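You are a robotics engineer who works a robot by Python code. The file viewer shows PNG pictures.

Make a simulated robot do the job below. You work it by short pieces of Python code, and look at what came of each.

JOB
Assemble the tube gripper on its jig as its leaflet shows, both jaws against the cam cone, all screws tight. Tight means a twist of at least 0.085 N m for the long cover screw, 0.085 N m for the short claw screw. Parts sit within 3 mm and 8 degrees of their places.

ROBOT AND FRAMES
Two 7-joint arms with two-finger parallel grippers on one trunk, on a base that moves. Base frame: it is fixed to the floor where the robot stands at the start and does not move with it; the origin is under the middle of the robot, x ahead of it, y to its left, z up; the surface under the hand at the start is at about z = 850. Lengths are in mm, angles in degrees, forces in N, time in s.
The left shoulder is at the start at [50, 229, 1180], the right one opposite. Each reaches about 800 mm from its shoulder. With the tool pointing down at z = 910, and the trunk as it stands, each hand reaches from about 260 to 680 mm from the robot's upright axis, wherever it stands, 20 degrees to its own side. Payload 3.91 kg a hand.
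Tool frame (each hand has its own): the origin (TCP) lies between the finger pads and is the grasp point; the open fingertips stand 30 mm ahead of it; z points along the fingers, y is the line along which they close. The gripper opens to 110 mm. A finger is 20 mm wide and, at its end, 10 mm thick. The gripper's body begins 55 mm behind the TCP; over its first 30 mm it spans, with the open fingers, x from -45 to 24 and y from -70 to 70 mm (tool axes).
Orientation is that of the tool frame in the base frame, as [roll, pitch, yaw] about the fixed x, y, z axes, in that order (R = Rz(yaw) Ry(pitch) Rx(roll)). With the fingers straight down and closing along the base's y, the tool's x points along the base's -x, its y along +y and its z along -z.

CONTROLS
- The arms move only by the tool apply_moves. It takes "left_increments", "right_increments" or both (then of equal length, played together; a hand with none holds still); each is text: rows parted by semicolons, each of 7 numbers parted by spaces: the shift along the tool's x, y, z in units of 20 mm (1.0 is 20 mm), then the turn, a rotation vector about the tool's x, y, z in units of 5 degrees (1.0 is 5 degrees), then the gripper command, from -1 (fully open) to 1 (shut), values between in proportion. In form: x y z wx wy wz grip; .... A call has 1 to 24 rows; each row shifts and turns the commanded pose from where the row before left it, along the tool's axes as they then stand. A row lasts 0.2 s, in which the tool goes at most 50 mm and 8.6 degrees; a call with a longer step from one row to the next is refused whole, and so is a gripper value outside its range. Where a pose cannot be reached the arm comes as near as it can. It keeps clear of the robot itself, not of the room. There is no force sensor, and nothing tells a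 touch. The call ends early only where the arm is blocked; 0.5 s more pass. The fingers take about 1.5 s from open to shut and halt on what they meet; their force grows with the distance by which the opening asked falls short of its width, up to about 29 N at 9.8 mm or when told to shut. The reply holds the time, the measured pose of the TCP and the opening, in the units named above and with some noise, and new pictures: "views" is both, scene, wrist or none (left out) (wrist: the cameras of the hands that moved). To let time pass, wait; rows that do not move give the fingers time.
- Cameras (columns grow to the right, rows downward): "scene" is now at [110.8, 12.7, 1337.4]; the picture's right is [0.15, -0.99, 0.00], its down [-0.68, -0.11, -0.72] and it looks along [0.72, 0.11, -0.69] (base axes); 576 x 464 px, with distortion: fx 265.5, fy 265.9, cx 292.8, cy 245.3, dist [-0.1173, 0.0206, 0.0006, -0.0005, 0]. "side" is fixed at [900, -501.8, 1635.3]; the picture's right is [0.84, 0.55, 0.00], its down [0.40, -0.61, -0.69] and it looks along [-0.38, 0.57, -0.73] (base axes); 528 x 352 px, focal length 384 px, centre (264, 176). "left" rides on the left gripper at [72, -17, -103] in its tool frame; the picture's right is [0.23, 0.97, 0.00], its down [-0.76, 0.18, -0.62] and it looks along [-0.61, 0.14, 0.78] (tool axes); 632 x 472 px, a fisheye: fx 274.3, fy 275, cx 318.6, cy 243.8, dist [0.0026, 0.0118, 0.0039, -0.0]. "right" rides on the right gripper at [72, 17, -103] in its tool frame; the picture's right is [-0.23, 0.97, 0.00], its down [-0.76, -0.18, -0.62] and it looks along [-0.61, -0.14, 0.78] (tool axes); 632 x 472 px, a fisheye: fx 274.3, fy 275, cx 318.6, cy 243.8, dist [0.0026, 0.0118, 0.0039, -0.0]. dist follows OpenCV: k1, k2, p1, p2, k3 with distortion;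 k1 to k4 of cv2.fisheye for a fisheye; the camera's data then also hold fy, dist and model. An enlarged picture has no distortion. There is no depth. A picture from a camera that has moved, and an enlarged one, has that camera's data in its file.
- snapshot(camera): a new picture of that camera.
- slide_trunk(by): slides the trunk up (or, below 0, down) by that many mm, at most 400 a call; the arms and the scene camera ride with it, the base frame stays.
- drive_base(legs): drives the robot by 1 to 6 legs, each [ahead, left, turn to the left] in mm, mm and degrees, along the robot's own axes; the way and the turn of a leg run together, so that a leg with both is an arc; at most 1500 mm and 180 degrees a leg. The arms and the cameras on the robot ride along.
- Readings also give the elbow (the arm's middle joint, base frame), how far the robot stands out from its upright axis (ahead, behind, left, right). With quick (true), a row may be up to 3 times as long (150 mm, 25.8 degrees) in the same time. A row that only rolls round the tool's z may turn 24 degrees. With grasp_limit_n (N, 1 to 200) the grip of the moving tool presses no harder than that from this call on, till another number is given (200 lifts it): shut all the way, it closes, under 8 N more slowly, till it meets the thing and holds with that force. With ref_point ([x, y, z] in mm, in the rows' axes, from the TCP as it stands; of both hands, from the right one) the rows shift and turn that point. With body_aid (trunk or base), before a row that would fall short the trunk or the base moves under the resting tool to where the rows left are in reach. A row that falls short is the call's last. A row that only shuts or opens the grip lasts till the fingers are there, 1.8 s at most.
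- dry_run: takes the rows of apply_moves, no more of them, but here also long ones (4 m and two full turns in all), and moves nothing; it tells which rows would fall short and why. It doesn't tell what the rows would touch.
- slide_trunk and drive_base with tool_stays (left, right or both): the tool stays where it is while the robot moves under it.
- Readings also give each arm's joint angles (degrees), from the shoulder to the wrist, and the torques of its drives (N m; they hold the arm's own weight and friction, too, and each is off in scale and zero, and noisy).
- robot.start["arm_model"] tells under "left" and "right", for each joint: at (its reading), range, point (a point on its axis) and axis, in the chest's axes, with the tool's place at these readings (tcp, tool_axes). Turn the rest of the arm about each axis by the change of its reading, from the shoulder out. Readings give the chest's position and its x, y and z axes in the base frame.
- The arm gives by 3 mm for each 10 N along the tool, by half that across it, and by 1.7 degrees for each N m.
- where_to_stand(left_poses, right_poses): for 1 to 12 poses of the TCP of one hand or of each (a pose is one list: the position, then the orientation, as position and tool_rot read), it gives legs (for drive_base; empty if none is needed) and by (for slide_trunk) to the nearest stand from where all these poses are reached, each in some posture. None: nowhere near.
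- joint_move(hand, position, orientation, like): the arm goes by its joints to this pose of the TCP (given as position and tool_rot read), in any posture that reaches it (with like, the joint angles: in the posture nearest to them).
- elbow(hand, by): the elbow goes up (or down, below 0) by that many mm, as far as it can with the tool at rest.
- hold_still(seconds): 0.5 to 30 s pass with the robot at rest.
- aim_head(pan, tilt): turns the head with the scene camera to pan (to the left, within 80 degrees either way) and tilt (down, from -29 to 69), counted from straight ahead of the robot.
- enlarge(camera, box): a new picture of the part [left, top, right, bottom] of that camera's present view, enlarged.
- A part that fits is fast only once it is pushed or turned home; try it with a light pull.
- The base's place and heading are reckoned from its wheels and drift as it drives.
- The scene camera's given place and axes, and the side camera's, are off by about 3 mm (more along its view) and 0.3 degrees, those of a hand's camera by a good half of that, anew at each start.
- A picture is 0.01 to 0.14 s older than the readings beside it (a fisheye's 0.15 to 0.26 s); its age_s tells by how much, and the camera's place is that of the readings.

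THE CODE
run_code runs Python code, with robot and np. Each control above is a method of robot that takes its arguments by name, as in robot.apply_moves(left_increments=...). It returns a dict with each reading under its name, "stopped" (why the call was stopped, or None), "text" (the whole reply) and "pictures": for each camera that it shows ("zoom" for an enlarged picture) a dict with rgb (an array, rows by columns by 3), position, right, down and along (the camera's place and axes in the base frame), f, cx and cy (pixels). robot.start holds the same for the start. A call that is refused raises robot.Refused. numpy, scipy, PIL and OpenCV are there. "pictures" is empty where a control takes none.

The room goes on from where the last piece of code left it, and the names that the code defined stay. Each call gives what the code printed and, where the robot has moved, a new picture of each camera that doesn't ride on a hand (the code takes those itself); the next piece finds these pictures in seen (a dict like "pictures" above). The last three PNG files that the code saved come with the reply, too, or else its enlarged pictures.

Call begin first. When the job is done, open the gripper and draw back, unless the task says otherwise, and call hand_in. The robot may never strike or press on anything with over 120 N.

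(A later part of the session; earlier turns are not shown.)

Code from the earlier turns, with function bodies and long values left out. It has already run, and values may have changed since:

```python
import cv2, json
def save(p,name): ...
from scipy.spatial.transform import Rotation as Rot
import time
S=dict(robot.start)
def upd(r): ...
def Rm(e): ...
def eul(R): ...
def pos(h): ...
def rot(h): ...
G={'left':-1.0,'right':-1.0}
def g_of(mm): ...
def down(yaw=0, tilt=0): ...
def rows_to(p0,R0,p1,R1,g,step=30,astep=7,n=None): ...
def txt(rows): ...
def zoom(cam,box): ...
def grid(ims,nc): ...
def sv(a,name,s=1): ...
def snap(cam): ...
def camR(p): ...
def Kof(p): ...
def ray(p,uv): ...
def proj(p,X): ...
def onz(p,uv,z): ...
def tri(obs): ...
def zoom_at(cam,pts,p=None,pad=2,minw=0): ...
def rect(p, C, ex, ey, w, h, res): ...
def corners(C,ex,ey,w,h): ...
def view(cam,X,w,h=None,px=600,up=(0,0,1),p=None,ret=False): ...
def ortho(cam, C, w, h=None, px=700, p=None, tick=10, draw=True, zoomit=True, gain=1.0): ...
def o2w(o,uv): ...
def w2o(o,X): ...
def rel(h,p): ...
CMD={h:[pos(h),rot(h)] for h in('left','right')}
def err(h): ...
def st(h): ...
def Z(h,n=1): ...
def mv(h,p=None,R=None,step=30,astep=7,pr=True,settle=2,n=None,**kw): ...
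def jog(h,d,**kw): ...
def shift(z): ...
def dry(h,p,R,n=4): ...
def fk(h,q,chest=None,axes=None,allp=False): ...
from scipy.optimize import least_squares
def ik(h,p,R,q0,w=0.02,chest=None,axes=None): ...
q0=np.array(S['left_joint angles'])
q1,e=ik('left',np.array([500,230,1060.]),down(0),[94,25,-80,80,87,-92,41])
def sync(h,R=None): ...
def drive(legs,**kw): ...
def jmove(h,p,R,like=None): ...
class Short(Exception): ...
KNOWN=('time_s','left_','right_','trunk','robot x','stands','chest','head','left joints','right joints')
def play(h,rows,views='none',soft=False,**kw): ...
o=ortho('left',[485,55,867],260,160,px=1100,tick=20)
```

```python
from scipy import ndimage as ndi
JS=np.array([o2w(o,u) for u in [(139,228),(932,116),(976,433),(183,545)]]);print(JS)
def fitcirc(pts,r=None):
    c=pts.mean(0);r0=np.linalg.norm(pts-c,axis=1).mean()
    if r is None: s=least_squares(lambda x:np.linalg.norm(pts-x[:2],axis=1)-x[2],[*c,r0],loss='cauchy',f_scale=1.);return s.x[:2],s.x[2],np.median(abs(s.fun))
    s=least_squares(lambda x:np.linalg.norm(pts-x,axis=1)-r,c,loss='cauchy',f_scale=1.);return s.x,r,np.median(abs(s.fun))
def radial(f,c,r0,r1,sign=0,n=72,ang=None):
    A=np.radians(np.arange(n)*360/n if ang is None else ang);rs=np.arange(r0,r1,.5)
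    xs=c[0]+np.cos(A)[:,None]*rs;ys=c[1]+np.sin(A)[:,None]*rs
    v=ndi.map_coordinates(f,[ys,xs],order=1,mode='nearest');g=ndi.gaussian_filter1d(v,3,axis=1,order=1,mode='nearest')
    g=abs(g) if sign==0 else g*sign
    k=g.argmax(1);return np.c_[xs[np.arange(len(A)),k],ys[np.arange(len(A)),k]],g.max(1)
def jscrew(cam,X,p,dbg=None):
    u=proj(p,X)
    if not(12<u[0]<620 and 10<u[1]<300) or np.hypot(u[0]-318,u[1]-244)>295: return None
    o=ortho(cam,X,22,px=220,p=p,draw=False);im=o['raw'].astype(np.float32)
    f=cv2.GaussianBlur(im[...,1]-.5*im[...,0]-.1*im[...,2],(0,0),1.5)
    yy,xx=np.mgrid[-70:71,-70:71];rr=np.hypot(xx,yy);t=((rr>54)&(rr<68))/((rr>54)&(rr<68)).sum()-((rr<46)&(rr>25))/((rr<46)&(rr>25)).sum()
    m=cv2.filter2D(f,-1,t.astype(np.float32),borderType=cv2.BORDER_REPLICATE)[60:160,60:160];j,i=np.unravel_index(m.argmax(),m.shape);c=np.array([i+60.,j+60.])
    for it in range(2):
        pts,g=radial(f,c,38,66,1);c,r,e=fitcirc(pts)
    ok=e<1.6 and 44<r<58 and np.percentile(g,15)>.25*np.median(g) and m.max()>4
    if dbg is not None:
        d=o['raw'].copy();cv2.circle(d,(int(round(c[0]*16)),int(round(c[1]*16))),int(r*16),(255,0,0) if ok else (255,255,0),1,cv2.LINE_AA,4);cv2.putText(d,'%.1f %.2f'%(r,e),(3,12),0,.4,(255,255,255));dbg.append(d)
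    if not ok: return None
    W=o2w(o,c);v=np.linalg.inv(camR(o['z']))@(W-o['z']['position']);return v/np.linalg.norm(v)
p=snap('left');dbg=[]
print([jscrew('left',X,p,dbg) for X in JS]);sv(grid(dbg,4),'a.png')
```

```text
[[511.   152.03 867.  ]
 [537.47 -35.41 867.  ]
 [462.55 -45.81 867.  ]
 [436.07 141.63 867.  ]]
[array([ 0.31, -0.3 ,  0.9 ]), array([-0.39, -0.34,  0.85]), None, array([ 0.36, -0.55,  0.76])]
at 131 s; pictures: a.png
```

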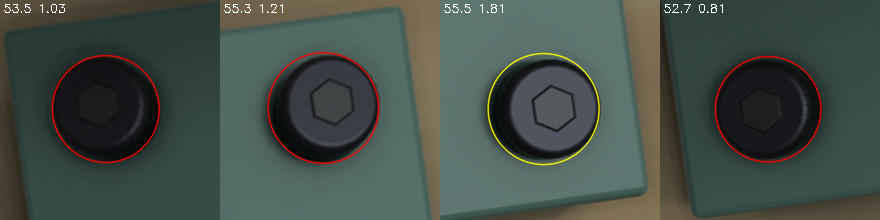

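```python
def fitcirc(pts,r=None,fs=2.5):
    c=pts.mean(0);r0=np.linalg.norm(pts-c,axis=1).mean()
    if r is None: s=least_squares(lambda x:np.linalg.norm(pts-x[:2],axis=1)-x[2],[*c,r0],loss='cauchy',f_scale=fs);return s.x[:2],s.x[2],np.median(abs(s.fun))
    s=least_squares(lambda x:np.linalg.norm(pts-x,axis=1)-r,c,loss='cauchy',f_scale=fs);return s.x,r,np.median(abs(s.fun))
def jscrew(cam,X,p,dbg=None):
    u=proj(p,X)
    if not(12<u[0]<620 and 10<u[1]<300) or np.hypot(u[0]-318,u[1]-244)>295: return None
    o=ortho(cam,X,22,px=220,p=p,draw=False);im=o['raw'].astype(np.float32)
    f=cv2.GaussianBlur(im[...,1]-.5*im[...,0]-.3*im[...,2],(0,0),1.5)
    yy,xx=np.mgrid[-70:71,-70:71];rr=np.hypot(xx,yy);t=((rr>56)&(rr<68))/((rr>56)&(rr<68)).sum()-((rr<46)&(rr>25))/((rr<46)&(rr>25)).sum()
    m=cv2.filter2D(f,-1,t.astype(np.float32),borderType=cv2.BORDER_REPLICATE)[60:160,60:160];j,i=np.unravel_index(m.argmax(),m.shape);c=np.array([i+60.,j+60.])
    for it in range(2):
        pts,g=radial(f,c,40,72,1);c,r,e=fitcirc(pts,fs=5)
    sym=np.linalg.norm((pts[:36]+pts[36:])/2-c,axis=1)
    ok=np.percentile(sym,85)<2.5 and 46<r<62 and m.max()>4
    if dbg is not None:
        d=o['raw'].copy();cv2.circle(d,(int(round(c[0]*16)),int(round(c[1]*16))),int(r*16),(255,0,0) if ok else (255,255,0),1,cv2.LINE_AA,4);cv2.putText(d,'%.1f %.2f'%(r,np.percentile(sym,85)),(3,22),0,.7,(255,255,255));dbg.append(cv2.resize(d,None,fx=.5,fy=.5,interpolation=cv2.INTER_AREA))
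    if not ok: return None
    W=o2w(o,c);v=np.linalg.inv(camR(o['z']))@(W-o['z']['position']);return v/np.linalg.norm(v)
CAL={'left':[],'right':[]}
def calview(h,dbg):
    p=snap(h);vs=[jscrew(h,X,p,dbg) for X in JS]
    CAL[h].append(dict(cmd=CMD[h][0].copy(),cmdR=CMD[h][1].copy(),p=pos(h),R=rot(h),cp=p['position'],cR=camR(p),v=vs,q=S[h+'_joint angles']))
    return sum(v is not None for v in vs)
def pose(yaw,tilt=0,side=0): return down(yaw,tilt)@Rot.from_euler('x',side,degrees=True).as_matrix()
dbg=[];t0=time.time()
for P_,a in [((520,55,1000),(0,0,0)),((500,55,960),(0,0,0)),((520,55,945),(8,0,0)),((470,55,1000),(8,20,0)),((530,55,980),(8,-12,0)),((500,90,1000),(45,0,0)),((485,90,1030),(90,0,0)),((485,60,990),(95,15,0)),((485,140,960),(90,0,0)),((490,30,1000),(-40,0,0)),((485,10,1030),(-85,0,0)),((485,-20,960),(-85,0,0)),((510,20,990),(0,0,15)),((510,100,990),(0,0,-15))]:
    mv('left',P_,pose(*a),pr=False,settle=4);print(P_,a,calview('left',dbg),*err('left'),S['left_joint angles'][-1],S['left_elbow'])
sv(grid(dbg,12),'a.png');print(time.time()-t0)
```

```text
(520, 55, 1000) (0, 0, 0) 4 [0.9 0.1 1.3] [ 0.  -0.1  0.1] 49.0 [310.7, 269.4, 1156.4]
(500, 55, 960) (0, 0, 0) 3 [-0.1 -0.8  0.9] [ 0.  -0.1  0.1] 51.8 [300.6, 277.2, 1136.2]
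(520, 55, 945) (8, 0, 0) 4 [-0.2 -0.4  0.5] [ 0.1   0.01 -0.2 ] 56.0 [302.6, 267.8, 1125.2]
(470, 55, 1000) (8, 20, 0) 3 [-0.3 -0.8  0.8] [ 0.03 -0.2  -0.2 ] 56.7 [309.0, 262.4, 1150.9]
(530, 55, 980) (8, -12, 0) 3 [-0.2 -0.3 -0.3] [0.1  0.01 0.02] 62.0 [299.7, 278.9, 1149.5]
(500, 90, 1000) (45, 0, 0) 3 [-1.7 -0.8  0.1] [ 0.07  0.07 -0.2 ] 92.7 [284.7, 295.4, 1152.1]
(485, 90, 1030) (90, 0, 0) 2 [ 0.   0.3 -1. ] [-0.  -0.1 -0.1] 140.1 [280.6, 305.5, 1166.1]
(485, 60, 990) (95, 15, 0) 4 [ 0.2 -1.2 -1.4] [0.4  0.04 0.1 ] 143.0 [266.2, 316.2, 1141.0]
(485, 140, 960) (90, 0, 0) 2 [ 0.7 -0.5 -0.3] [-0.   0.2  0.1] 132.6 [251.8, 325.9, 1143.1]
(490, 30, 1000) (-40, 0, 0) 4 [ 0.4 -0.1  0.4] [ 0.15 -0.13  0.1 ] 16.6 [308.9, 267.0, 1163.1]
(485, 10, 1030) (-85, 0, 0) 2 [-0.  -0.5  0.5] [ 0.02 -0.2   0.2 ] -25.3 [314.7, 251.9, 1177.1]
(485, -20, 960) (-85, 0, 0) 2 [ 1.9 -1.3  1. ] [ 0.02 -0.2   0.2 ] -22.9 [325.5, 233.3, 1147.0]
(510, 20, 990) (0, 0, 15) 4 [-0.5 -1.2  0.4] [ 0.1  0.  -0.1] 48.8 [297.4, 278.8, 1141.1]
(510, 100, 990) (0, 0, -15) 4 [ 1.5 -0.5 -0.6] [0.1 0.1 0.1] 49.9 [305.5, 268.0, 1170.4]
75.95342111587524
at 159 s; pictures: scene, side, a.png
```

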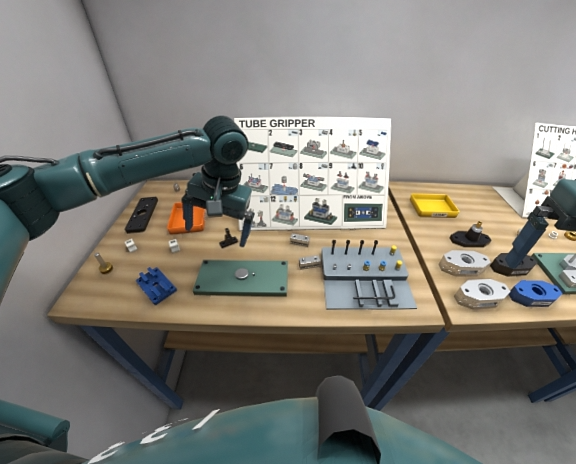

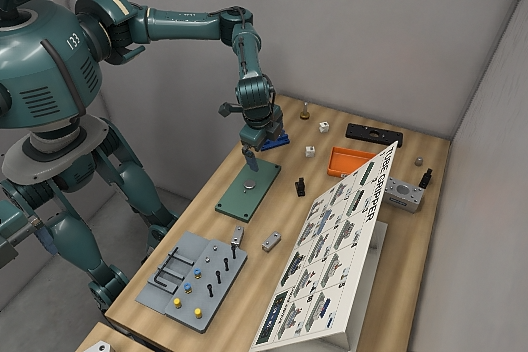

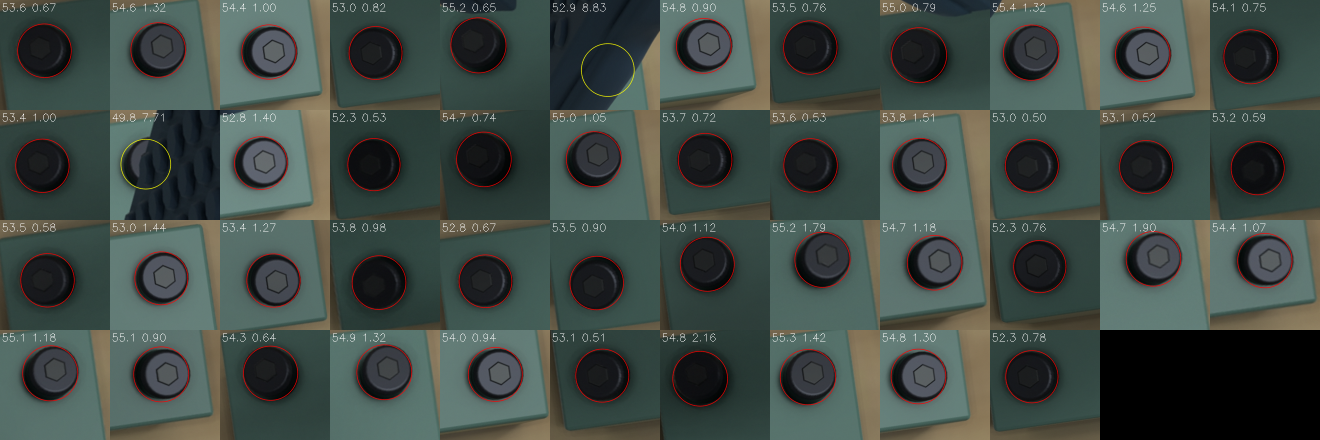

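```python
def Rz(a): return Rot.from_euler('z',a,degrees=True).as_matrix()
def RV(v): return Rot.from_rotvec(v,degrees=True).as_matrix()
def LV(R): return Rot.from_matrix(R).as_rotvec(degrees=True)
def jigpts(j,a,b): return np.array(j[:3])+np.array([[a,b,0],[a,-b,0],[-a,-b,0],[-a,b,0]])@Rz(j[3]).T
HE={};GIV={}
def calib(h,ab=None):
    D=CAL[h];n=len(D)
    t0=np.mean([d['R'].T@(d['cp']-d['p']) for d in D],0);R0=Rot.from_matrix([d['R'].T@d['cR'] for d in D]).mean().as_matrix()
    def f(x):
        t=x[:3];Rc=R0@RV(x[3:6]);P=jigpts(x[6:10],*(x[10:12] if ab is None else ab));off=x[12:15];out=[];im=[]
        for i,d in enumerate(D):
            y=x[15+6*i:21+6*i];p=d['p']+y[:3];R=RV(y[3:])@d['R']
            out+=[y[:3]/.7,y[3:]/.06,(p-d['cmd']-off)/.55,(p+R@t0-d['cp'])/.7,LV(R@R0@d['cR'].T)/.07]
            for k,v in enumerate(d['v']):
                if v is not None:
                    c=(R@Rc).T@(P[k]-p-R@t);im.append((c-v*np.linalg.norm(c))/.1)
        return np.concatenate(out+im+[(x[10:12]-[38,95])/20])
    x0=np.r_[t0,0,0,0,487,53,867,8,38,95,0,0,0,np.zeros(6*n)]
    s=least_squares(f,x0,x_scale='jac');x=s.x;sd=np.sqrt(np.diag(np.linalg.inv(s.jac.T@s.jac)))
    print('given',t0,'\nfit',x[:3],'+-',sd[:3],'rot',x[3:6],'+-',sd[3:6],'\njig',x[6:12],sd[6:12],'off',x[12:15])
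    r=s.fun[:15*n].reshape(n,5,3);print('rms',np.sqrt((r**2).mean(0)).round(2).tolist(),'img',np.sqrt((s.fun[15*n:-2]**2).mean())*.1)
    HE[h]=(x[:3],R0@RV(x[3:6]));GIV[h]=(t0,R0);return x
xl=calib('left');print(HE['left'][1].T)
```

```text
given [  73.14  -17.48 -103.76] 
fit [  72.68  -18.41 -105.25] +- [0.29 0.3  0.7 ] rot [0.06 0.01 0.03] +- [0.05 0.09 0.1 ] 
jig [487.95  54.44 870.48   8.08  37.6   93.95] [0.18 0.17 1.23 0.12 0.15 0.37] off [-0.18 -0.75  0.18]
rms [[1.04, 0.78, 0.67], [0.57, 0.51, 0.89], [0.84, 1.13, 0.82], [0.97, 1.14, 1.0], [0.49, 0.38, 0.54]] img 0.030363067387245646
[[ 0.23  0.97 -0.  ]
 [-0.76  0.18 -0.62]
 [-0.61  0.14  0.78]]
at 159 s; pictures: none, as the robot has not moved
```

```python
def grip(h,mm=None,g=None,n=1,**kw):
    G[h]=g_of(mm) if g is None else g
    r=play(h,Z(h,1),**kw);
    if n: r=play(h,Z(h,n))
    return S[h+'_finger_gap']
def intool(h,p):
    # the same picture, with the camera's place in the tool frame
    q=dict(p);t,R=HE[h];q['position']=t;q['right'],q['down'],q['along']=R.T;return q
def tview(h,X,w,hh=None,px=500,up=(0,0,-1)):
    if hh is None: hh=w
    p=intool(h,snap(h));d=np.array(X,float)-p['position'];D=np.linalg.norm(d);d/=D
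    ex=np.cross(d,up);ex/=np.linalg.norm(ex);ey=np.cross(d,ex)
    z=intool(h,zoom_at(h,corners(X,ex,ey,w,hh),p));im=rect(z,X,ex,ey,w,hh,w/px)
    return dict(rgb=im,position=z['position'],right=ex,down=ey,along=d,f=D/(w/px),cx=(im.shape[1]-1)/2,cy=(im.shape[0]-1)/2)
def mark(v,X,col=(255,0,0),s=5):
    for u in proj(v,X).reshape(-1,2): cv2.drawMarker(v['rgb'],(int(round(u[0])),int(round(u[1]))),col,cv2.MARKER_CROSS,2*s,1)
def poly(v,X,col=(255,0,0),closed=True):
    cv2.polylines(v['rgb'],[np.round(proj(v,X).reshape(-1,2)*16).astype(np.int32)],closed,col,1,cv2.LINE_AA,4)
mv('left',[490,55,990],down(8))
ims=[];FV=[]
for mm in (110,60,10):
    g=grip('left',mm,n=3);print(g)
    for s in (1,-1):
        v=tview('left',[0,s*(g/2+2),15],56,px=420);FV.append((g,s,v,v['rgb'].copy()))
        poly(v,[[10,s*g/2,30],[10,s*g/2,0],[-10,s*g/2,0],[-10,s*g/2,30]]);ims.append(v['rgb'])
sv(grid(ims[0::2]+ims[1::2],3),'a.png')
```

```text
left [489.6  53.6 989.9] [-179.8   -0.2 -172. ] err [-0.4 -1.4 -0.1] [-0.23  0.17  0.  ] gap 110.3 q [83.5, 41.0, -81.0, 95.0, 85.7, -95.0, 61.5]
110.3
60.4
10.2
at 165 s; pictures: scene, side, a.png
```

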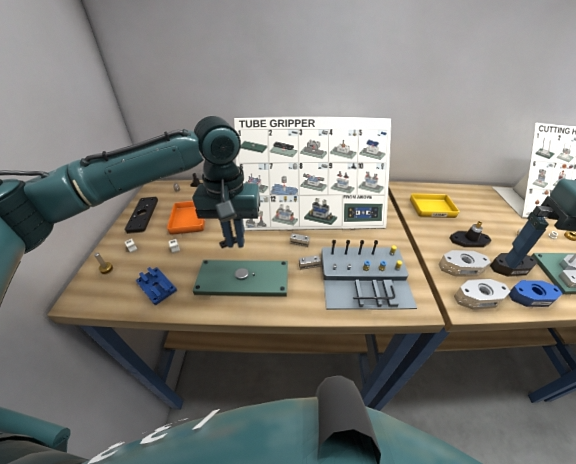

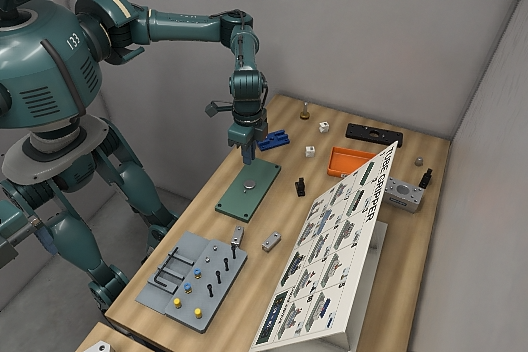

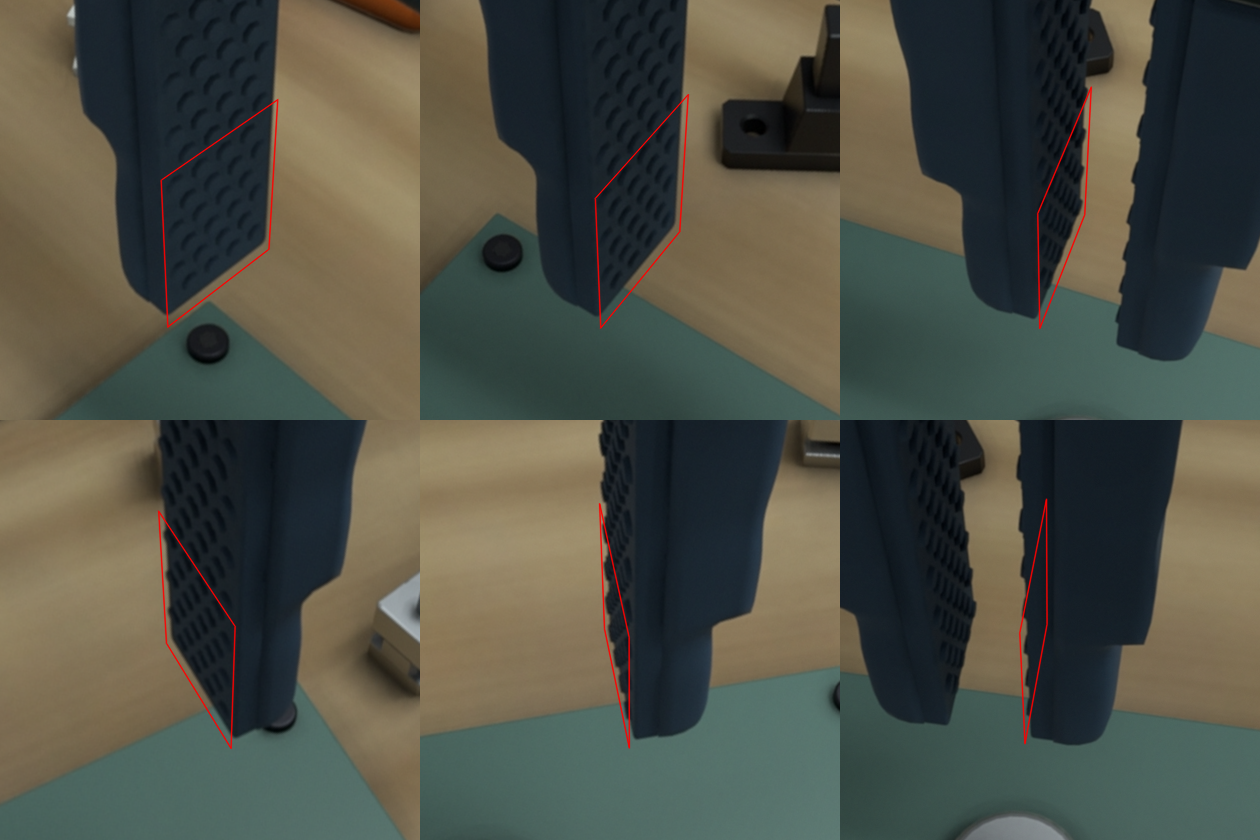

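```python
uvs=[(167,315),(235,318),(179,316),(214,318),(195,318),(192,318)]
for s in (1,-1):
    obs=[]
    for (g,s_,v,_),uv in zip(FV,uvs):
        if s_==s:
            q=dict(v);q['position']=v['position']-np.array([0,s*g/2,0]);obs.append((q,uv))
    print(tri(obs))
    print([onz(q,uv,28).round(2) for q,uv in obs])
for (g,s_,v,_),uv in zip(FV[:2],[(265,241),(172,217)]): print(onz(v,uv,28),g/2)
```

```text
(array([ 9.16,  0.89, 28.98]), [0.04, 0.09, 0.05])
[array([ 9.66,  0.37, 28.  ]), array([ 9.54,  0.49, 28.  ]), array([ 9.68,  0.74, 28.  ])]
(array([ 9.4 , -0.96, 28.91]), [0.04, 0.18, 0.15])
[array([ 9.86, -0.74, 28.  ]), array([ 9.65, -0.8 , 28.  ]), array([ 9.99, -1.09, 28.  ])]
[-9.45 55.41 28.  ] 55.15
[ -9.27 -55.84  28.  ] 55.15
at 165 s; pictures: none, as the robot has not moved
```

```python
def calib(h,tp=None,ts=.3,ab=None,jz=None):
    D=CAL[h];n=len(D)
    t0=np.mean([d['R'].T@(d['cp']-d['p']) for d in D],0);R0=Rot.from_matrix([d['R'].T@d['cR'] for d in D]).mean().as_matrix()
    def f(x):
        t=x[:3];Rc=R0@RV(x[3:6]);P=jigpts(x[6:10],*(x[10:12]));off=x[12:15];out=[];im=[]
        for i,d in enumerate(D):
            y=x[15+6*i:21+6*i];p=d['p']+y[:3];R=RV(y[3:])@d['R']
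            out+=[y[:3]/.7,y[3:]/.05,(p-d['cmd']-off)/.55,(p+R@t0-d['cp'])/.7,LV(R@R0@d['cR'].T)/.05]
            for k,v in enumerate(d['v']):
                if v is not None:
                    c=(R@Rc).T@(P[k]-p-R@t);im.append((c-v*np.linalg.norm(c))/.06)
        ex=[(x[10:12]-[38,95])/20 if ab is None else (x[10:12]-ab)/.1]
        if tp is not None: ex.append((t-tp)/ts)
        return np.concatenate(out+im+ex)
    x0=np.r_[t0,0,0,0,487,53,867,8,38,95,0,0,0,np.zeros(6*n)]
    s=least_squares(f,x0,x_scale='jac');x=s.x;sd=np.sqrt(np.diag(np.linalg.inv(s.jac.T@s.jac)))
    print('given',t0,'\nfit',x[:3],'+-',sd[:3],'rot',x[3:6],'+-',sd[3:6],'\njig',x[6:12],sd[6:12],'off',x[12:15])
    r=s.fun[:15*n].reshape(n,5,3);print('rms',np.sqrt((r**2).mean(0)).round(2).tolist(),'img',np.sqrt((s.fun[15*n:-5]**2).mean())*.06)
    HE[h]=(x[:3],R0@RV(x[3:6]));GIV[h]=(t0,R0);return x
xl=calib('left',[73,-18.4,-104.4],.2)
JS=jigpts(xl[6:10],*xl[10:12])
G['left']=-1
mv('left',[480,280,1040],down(0))
q1,e=ik('right',np.array([500,-200,1060.]),down(0),[90,35,-80,85,87,-92,-41]);print(q1,e,S['right_joint angles'])
q0=np.array(S['right_joint angles'])
for t in np.linspace(0,1,6):
    p_,R_,P=fk('right',q0+(q1-q0)*t,allp=True);print(round(t,1),p_,R_[:,2],'elb',P[3],'wr',P[5])
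```

```text
given [  73.14  -17.48 -103.76] 
fit [  72.88  -18.43 -104.47] +- [0.15 0.15 0.19] rot [ 0.04 -0.01  0.03] +- [0.03 0.07 0.09] 
jig [487.96  54.4  869.19   8.08  37.7   94.17] [0.17 0.16 0.76 0.11 0.12 0.3 ] off [-0.18 -0.75  0.18]
rms [[1.06, 0.81, 0.65], [0.7, 0.63, 1.16], [0.89, 1.14, 0.84], [1.0, 1.17, 1.0], [0.65, 0.47, 0.8]] img 0.025879966865476122
left [ 481.   277.1 1040.1] [-179.9   -0.1  180. ] err [ 1.  -2.9  0.1] [-0.1  0.1  0. ] gap 109.8 q [86.0, 65.1, -75.9, 86.9, 87.9, -100.4, 21.4]
[ 93.25  20.79 -82.47  83.27  92.03 -98.97  62.92] 0.012067648896185935 [100.8, 68.7, -82.5, 110.3, -79.9, 105.2, -136.6]
0.0 [ 402.93 -461.67 1101.31] [-0. -0. -1.] elb [ 179.59 -644.98 1210.24] wr [ 403.53 -461.4  1291.31]
0.2 [ 440.   -268.56 1172.17] [ 0.02  0.79 -0.61] elb [ 224.69 -619.17 1214.13] wr [ 436.79 -419.2  1287.92]
0.4 [ 518.14 -189.25 1295.52] [0.28 0.96 0.07] elb [ 265.17 -586.24 1214.99] wr [ 464.18 -370.9  1281.69]
0.6 [ 632.49 -199.73 1291.24] [0.78 0.62 0.1 ] elb [ 299.78 -547.08 1213.07] wr [ 484.5  -317.47 1272.95]
0.8 [ 641.08 -205.28 1151.46] [ 0.76  0.29 -0.58] elb [ 327.45 -502.81 1208.77] wr [ 496.73 -260.08 1262.18]
1.0 [ 500.01 -200.   1060.  ] [-0.  0. -1.] elb [ 347.31 -454.65 1202.58] wr [ 500.08 -200.01 1250.  ]
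at 167 s; pictures: scene, side
```

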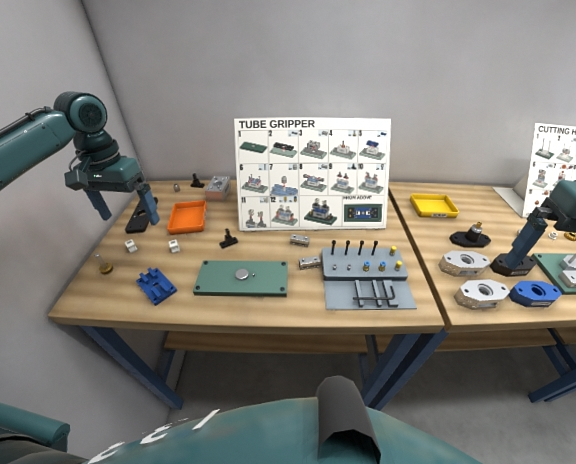

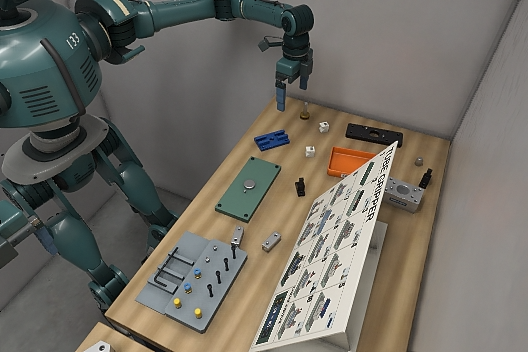

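```python
jmove('right',[500,-200,1060],down(0),q1)
dbg=[]
for P_,a in [((520,30,1000),(0,0,0)),((500,45,960),(0,0,0)),((520,45,945),(8,0,0)),((470,45,1000),(8,20,0)),((520,45,980),(8,-12,0)),((500,70,1000),(45,0,0)),((485,70,1030),(90,0,0)),((485,40,990),(95,15,0)),((485,10,960),(90,0,0)),((490,30,1000),(-40,0,0)),((485,40,1000),(-80,15,0)),((485,-20,960),(-80,0,0)),((510,20,990),(0,0,15)),((510,70,990),(0,0,-15))]:
    mv('right',P_,pose(*a),pr=False,settle=4);print(P_,a,calview('right',dbg),*err('right'),S['right_joint angles'],S['right_elbow'])
xr=calib('right',ab=xl[10:12])
```

```text
right [ 500.1 -199.5 1060. ] [-179.9    0.1 -180. ] err [0.1 0.5 0. ] [-0.1 -0.1 -0. ] gap 109.6 q [93.7, 20.9, -83.2, 83.5, 92.4, -98.4, 63.0]
elbow [350.6, -456.7, 1203.8]
NOTE ['right hand out of reach, approached as far as the arm can: row 8 (row 8: joint 2 at its end (1 is at the shoulder); short by 19.0 mm and 0.0 degrees)']
right [ 516.6   12.4 1004.2] [-179.9    0.1  179.9] err [0. 0. 0.] [0. 0. 0.] gap 109.6 q [89.6, -23.8, -85.7, 30.8, 85.9, -92.0, 54.5]
Traceback (most recent call last):
  File "code30", line 5, in <module>
    mv('right',P_,pose(*a),pr=False,settle=4);print(P_,a,calview('right',dbg),*err('right'),S['right_joint angles'],S['right_elbow'])
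    ~~^^^^^^^^^^^^^^^^^^^^^^^^^^^^^^^^^^^^^^^
  File "code15", line 24, in mv
    r=play(h,rows_to(CMD[h][0],CMD[h][1],np.array(p,float),R,G[h],step,astep,n)+Z(h,settle),**kw)
  File "code23", line 18, in play
    raise Short()
Short
at 175 s; pictures: scene, side
```

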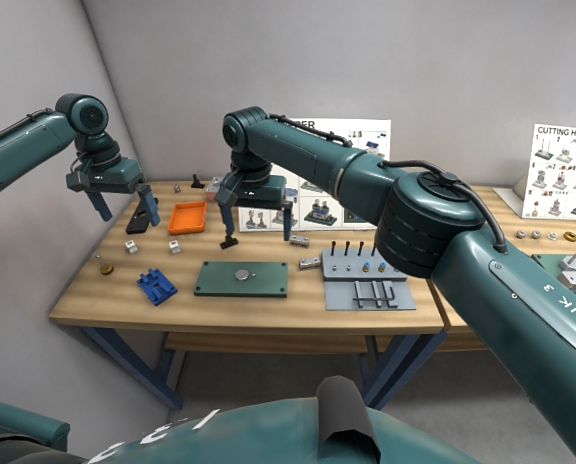

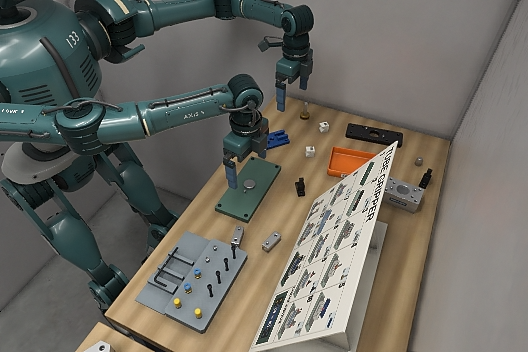

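```python
mv('right',[380,-380,1080],down(0))
mv('left',[560,330,1030],down(20,-10))
p=snap('left');sv(p,'b.png')
o=ortho('left',[600,390,855],400,400,px=1000,tick=20,zoomit=False);sv(o,'a.png')
```

```text
right [ 381.5 -381.6 1078.1] [-180.    -0.1 -179.9] err [ 1.5 -1.6 -1.9] [0.  0.1 0.1] gap 109.6 q [89.5, 60.7, -73.3, 120.0, 98.3, -104.1, 60.3]
left [ 560.1  328.9 1032.2] [ 180.    10.1 -159.8] err [ 0.1 -1.1  2.2] [ 0.03 -0.09  0.2 ] gap 109.8 q [84.6, 57.4, -73.8, 67.8, 77.9, -90.8, 28.8]
at 180 s; pictures: scene, side, b.png, a.png
```

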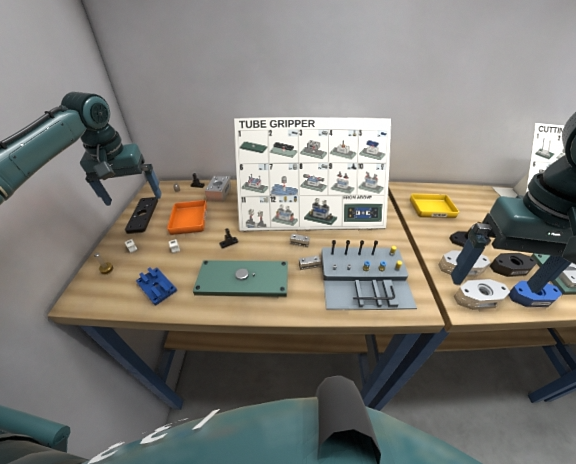

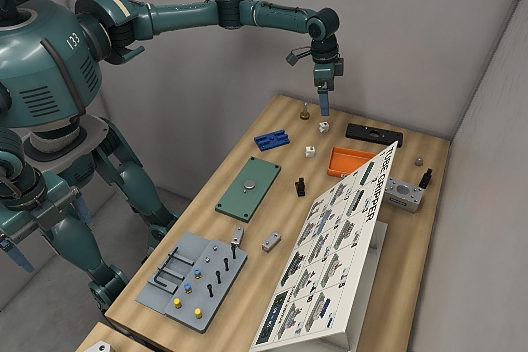

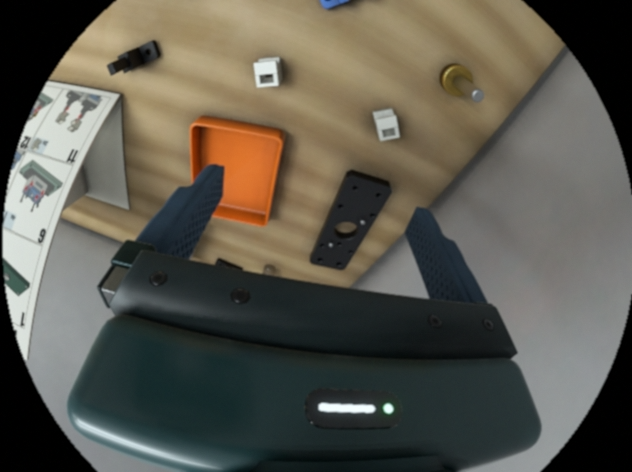

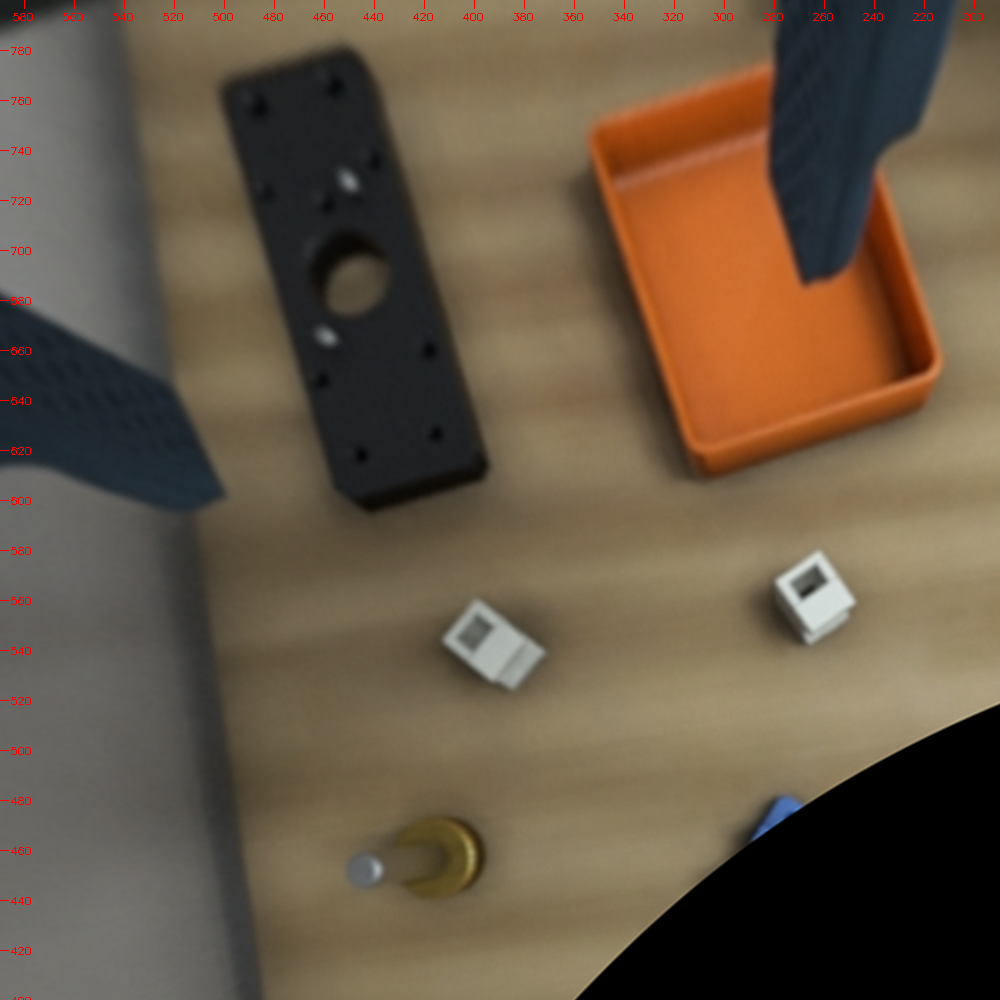

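```python
sc=snap('scene');sd=snap('side')
z=zoom('scene',[60,320,240,464]);z2=zoom('scene',[60,0,260,200])
sv(grid([z['rgb'],z2['rgb']],2),'a.png')
print(proj(sd,[[318,478,850],[886,565,850],[300,490,0],[0,450,0],[900,580,1100]]))
```

```text
[[279.    94.93]
 [449.89 139.9 ]
 [272.61 231.16]
 [221.76 211.07]
 [490.24  66.79]]
at 180 s; pictures: a.png
```

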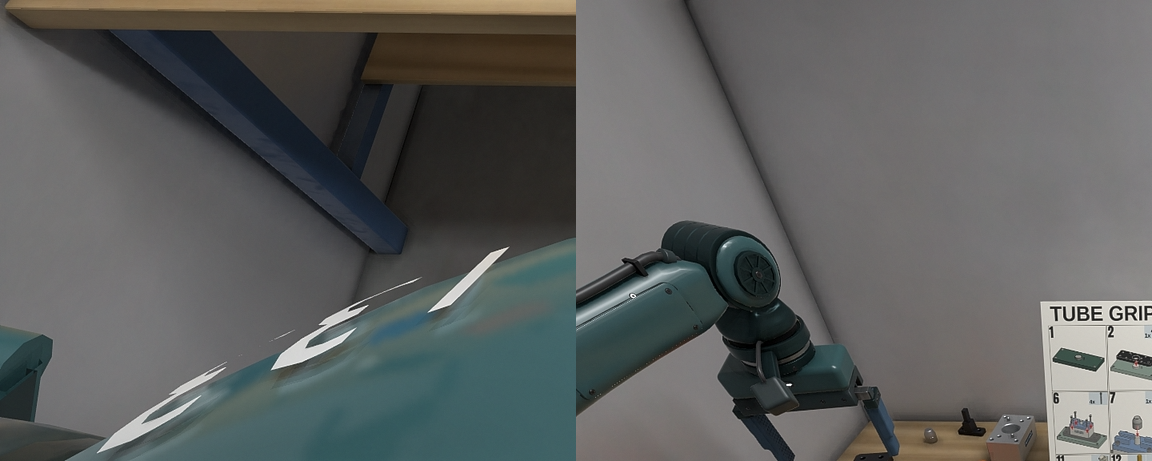

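```python
for uv in [(423,86),(385,200),(357,290)]: print(onz(z,uv,0))
def wallgap(P): return (500+(P[0]-318)*.142-P[1])*.99
print(S['left_elbow'],wallgap(S['left_elbow']),S['stands out'],S['chest position'])
for base in [(130,-60,0),(170,-60,0),(200,-60,0),(150,0,0),(200,0,0),(170,-60,15)]:
    ch=np.array([base[0],base[1],1180.]);ax=Rz(base[2]).T
    for tgt,R in [([685,447,885],down(17)),([838,244,900],down(0)),([878,343,890],down(0)),([488,54,900],down(98))]:
        q,e=ik('left',np.array(tgt,float),R,[70,35,-60,70,87,-92,41],chest=ch,axes=ax);_,_,P=fk('left',q,ch,ax,True)
        print(base,tgt,q.round(0),round(e,1),P[3].round(0),round(wallgap(P[3])))
```

```text
[615.02 528.32   0.  ]
[410.76 502.02   0.  ]
[279.23 481.78   0.  ]
[230.2, 342.8, 1166.6] 143.28507599999998 [597.0, 295.0, 543.0, 555.0] [0.1, -134.5, 1181.1]
(130, -60, 0) [685, 447, 885] [ 70.  47. -67.  41.  76. -84.   8.] 0.0 [ 393.  384. 1109.] 126
(130, -60, 0) [838, 244, 900] [ 81.  10. -73.   8.  73. -78.  -3.] 47.7 [ 486.  204. 1137.] 317
(130, -60, 0) [878, 343, 890] [ 80.  17. -71.   8.  72. -72. -10.] 96.6 [ 478.  243. 1134.] 277
(130, -60, 0) [488, 54, 900] [  42.   30.  -54.  120.   55. -114.  167.] 0.0 [373. 309. 980.] 197
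(170, -60, 0) [685, 447, 885] [ 64.  57. -65.  58.  77. -85.  16.] 0.0 [ 387.  421. 1107.] 88
(170, -60, 0) [838, 244, 900] [ 81.  10. -73.   8.  73. -81.  -3.] 14.8 [ 525.  206. 1135.] 320
(170, -60, 0) [878, 343, 890] [ 79.  18. -67.   8.  69. -76. -11.] 64.2 [ 517.  248. 1133.] 278
(170, -60, 0) [488, 54, 900] [  38.   31.  -55.  128.   55. -115.  172.] 1.7 [397. 317. 972.] 193
(200, -60, 0) [685, 447, 885] [ 60.  64. -65.  68.  79. -84.  19.] 0.0 [ 387.  440. 1112.] 70
(200, -60, 0) [838, 244, 900] [ 77.  21. -73.  30.  73. -86.   8.] 0.0 [ 539.  264. 1119.] 265
(200, -60, 0) [878, 343, 890] [ 79.  19. -66.   8.  68. -78. -12.] 40.2 [ 546.  251. 1132.] 278
(200, -60, 0) [488, 54, 900] [  33.   33.  -54.  133.   53. -115.  172.] 13.1 [406. 324. 961.] 186
(150, 0, 0) [685, 447, 885] [ 65.  53. -66.  63.  75. -86.  24.] 0.0 [ 386.  465. 1101.] 44
(150, 0, 0) [838, 244, 900] [ 81.   5. -73.   8.  73. -80.   2.] 27.7 [ 507.  236. 1136.] 288
(150, 0, 0) [878, 343, 890] [ 80.  13. -73.   8.  74. -75.  -6.] 70.0 [ 503.  280. 1133.] 244
(150, 0, 0) [488, 54, 900] [  42.   20.  -58.  117.   52. -115.  172.] 9.4 [405. 321. 966.] 190
(200, 0, 0) [685, 447, 885] [ 60.  63. -65.  78.  77. -85.  30.] 0.0 [ 390.  497. 1107.] 14
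(200, 0, 0) [838, 244, 900] [ 77.  18. -73.  34.  73. -86.  15.] 0.0 [ 544.  304. 1116.] 226
(200, 0, 0) [878, 343, 890] [ 80.  14. -71.   8.  72. -79.  -7.] 29.1 [ 552.  284. 1131.] 247
(200, 0, 0) [488, 54, 900] [  34.   23.  -57.  126.   47. -115.  172.] 30.9 [421. 332. 942.] 181
(170, -60, 15) [685, 447, 885] [ 75.  25. -72.  28.  74. -84.   3.] 0.0 [ 400.  358. 1113.] 152
(170, -60, 15) [838, 244, 900] [ 81.  -5. -74.   8.  72. -76.  -2.] 64.6 [ 465.  206. 1137.] 312
(170, -60, 15) [878, 343, 890] [ 80.   2. -69.   8.  67. -71.  -9.] 112.7 [ 458.  244. 1134.] 273
(170, -60, 15) [488, 54, 900] [  45.   16.  -63.  115.   53. -115.  163.] 0.0 [356. 298. 974.] 205
at 180 s; pictures: none, as the robot has not moved
```

```python
def wallgap(P): return (487.5+(P[0]-318)*.138-P[1])*.99
mv('left',[480,100,1040],down(0))
sc=snap('scene');P=pos('left')
v=view('scene',P+[0,0,70],300,px=800,p=sc)
def T2W(h,X): return CMD[h][0]+np.array(X,float)@CMD[h][1].T
for zz,yy in [(-55,70),(-85,70),(-85,85),(-120,85)]:
    poly(v,T2W('left',[[24,yy,zz],[24,-yy,zz],[-45,-yy,zz],[-45,yy,zz]]),(255,0,0) if yy==70 else (255,255,0))
sv(v,'a.png')
```

```text
left [ 481.3   99.8 1039.8] [ 179.7    0.2 -179.8] err [ 1.3 -0.2 -0.2] [ 0.3 -0.2  0.2] gap 109.8 q [87.8, 47.4, -76.9, 97.2, 89.7, -101.6, 49.8]
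at 182 s; pictures: scene, side, a.png
```

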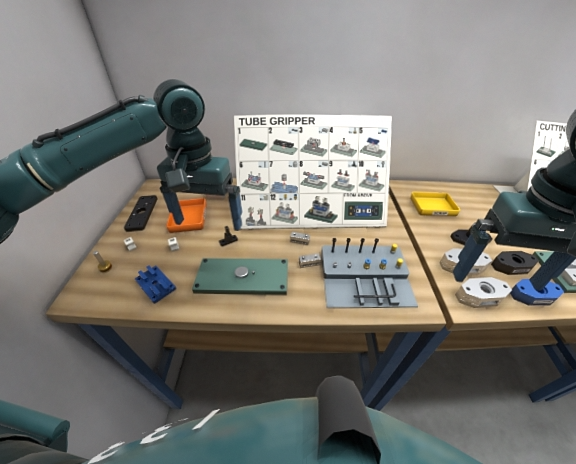

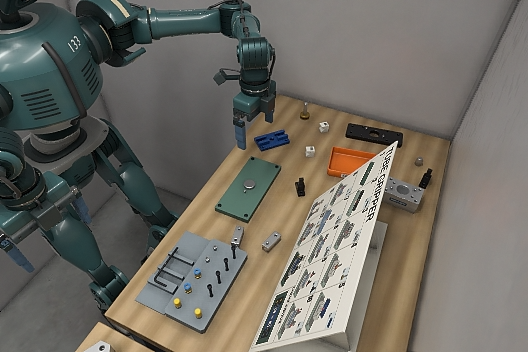

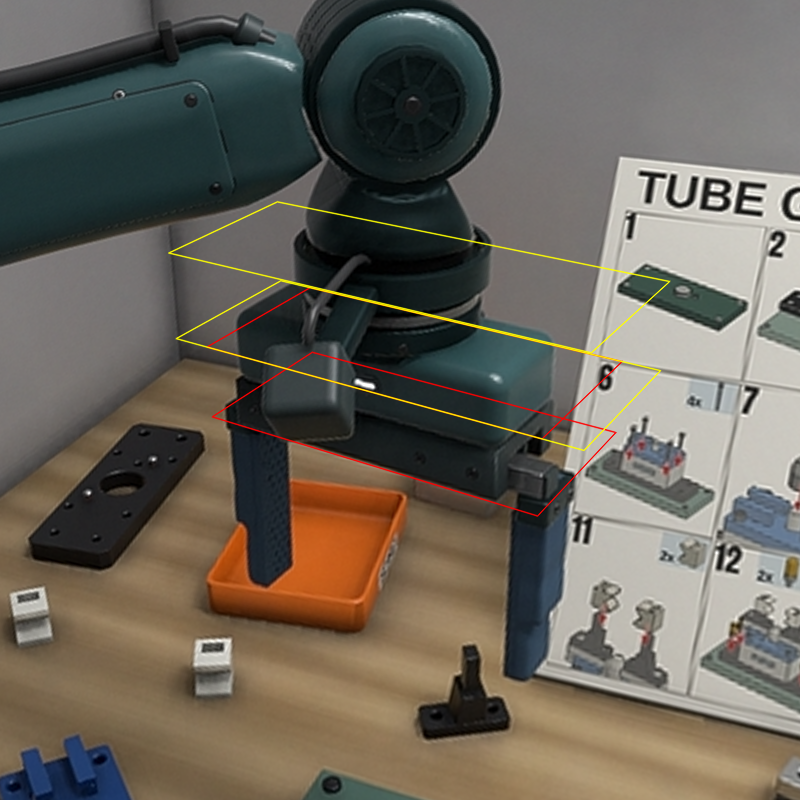

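```python
mv('left',[450,150,1040],down(0),pr=False)
drive([[120,55,0]])
grip('left',80,n=0)
mv('left',[620,330,1020],down(17));print(S['left_elbow'],wallgap(S['left_elbow']))
mv('left',[690,425,975],down(17),settle=4);print(S['left_elbow'],wallgap(S['left_elbow']))
def cam(h,p=None,use=None):
    # picture with the calibrated mount and the best guess of the tool's pose
    q=dict(p);t,R=HE[h];P,Rt=best(h);q['position']=P+Rt@t;q['right'],q['down'],q['along']=(Rt@R).T;return q
OFF={'left':np.zeros(3),'right':np.zeros(3)};LASTC={}
def best(h):
    P=pos(h);R=rot(h)
    if h in LASTC and h in GIV:
        t0,R0=GIV[h];c=LASTC[h];R=R@RV(.5*LV(R.T@camR(c)@R0.T));P=(P+c['position']-R@t0)/2
    return P,R
def snap(cam_):
    p=robot.snapshot(camera=cam_)['pictures'][cam_]
    if cam_ in HE: LASTC[cam_]=p;return cam(cam_,p)
    return p
def zoom(cam_,box):
    p=robot.enlarge(camera=cam_,box=[int(x) for x in box])['pictures']['zoom']
    if cam_ in HE: LASTC[cam_]=p;return cam(cam_,p)
    return p
o=ortho('left',[685,447,864],130,190,px=650,tick=10,gain=1.8);sv(o,'a.png')
```

```text
base [120.2, -83.7, 0.2] chest [121.1, -79.2, 1173.8] out [499.0, 295.0, 548.0, 555.0]
left [ 617.   329.6 1019.4] [-179.8   -0.4 -163.2] err [-3.  -0.4 -0.6] [-0.31  0.32 -0.2 ] gap 79.3 q [83.4, 62.0, -74.4, 83.1, 86.1, -99.5, 37.2]
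[333.0, 413.3, 1159.8] 75.50729999999999
left [687.8 423.9 971.9] [ 179.9   -0.2 -162.8] err [-2.2 -1.1 -3.1] [0.04 0.22 0.2 ] gap 79.3 q [83.4, 47.6, -77.4, 41.0, 81.1, -91.9, 9.9]
[391.0, 367.8, 1156.5] 128.47626
at 189 s; pictures: scene, side, a.png
```

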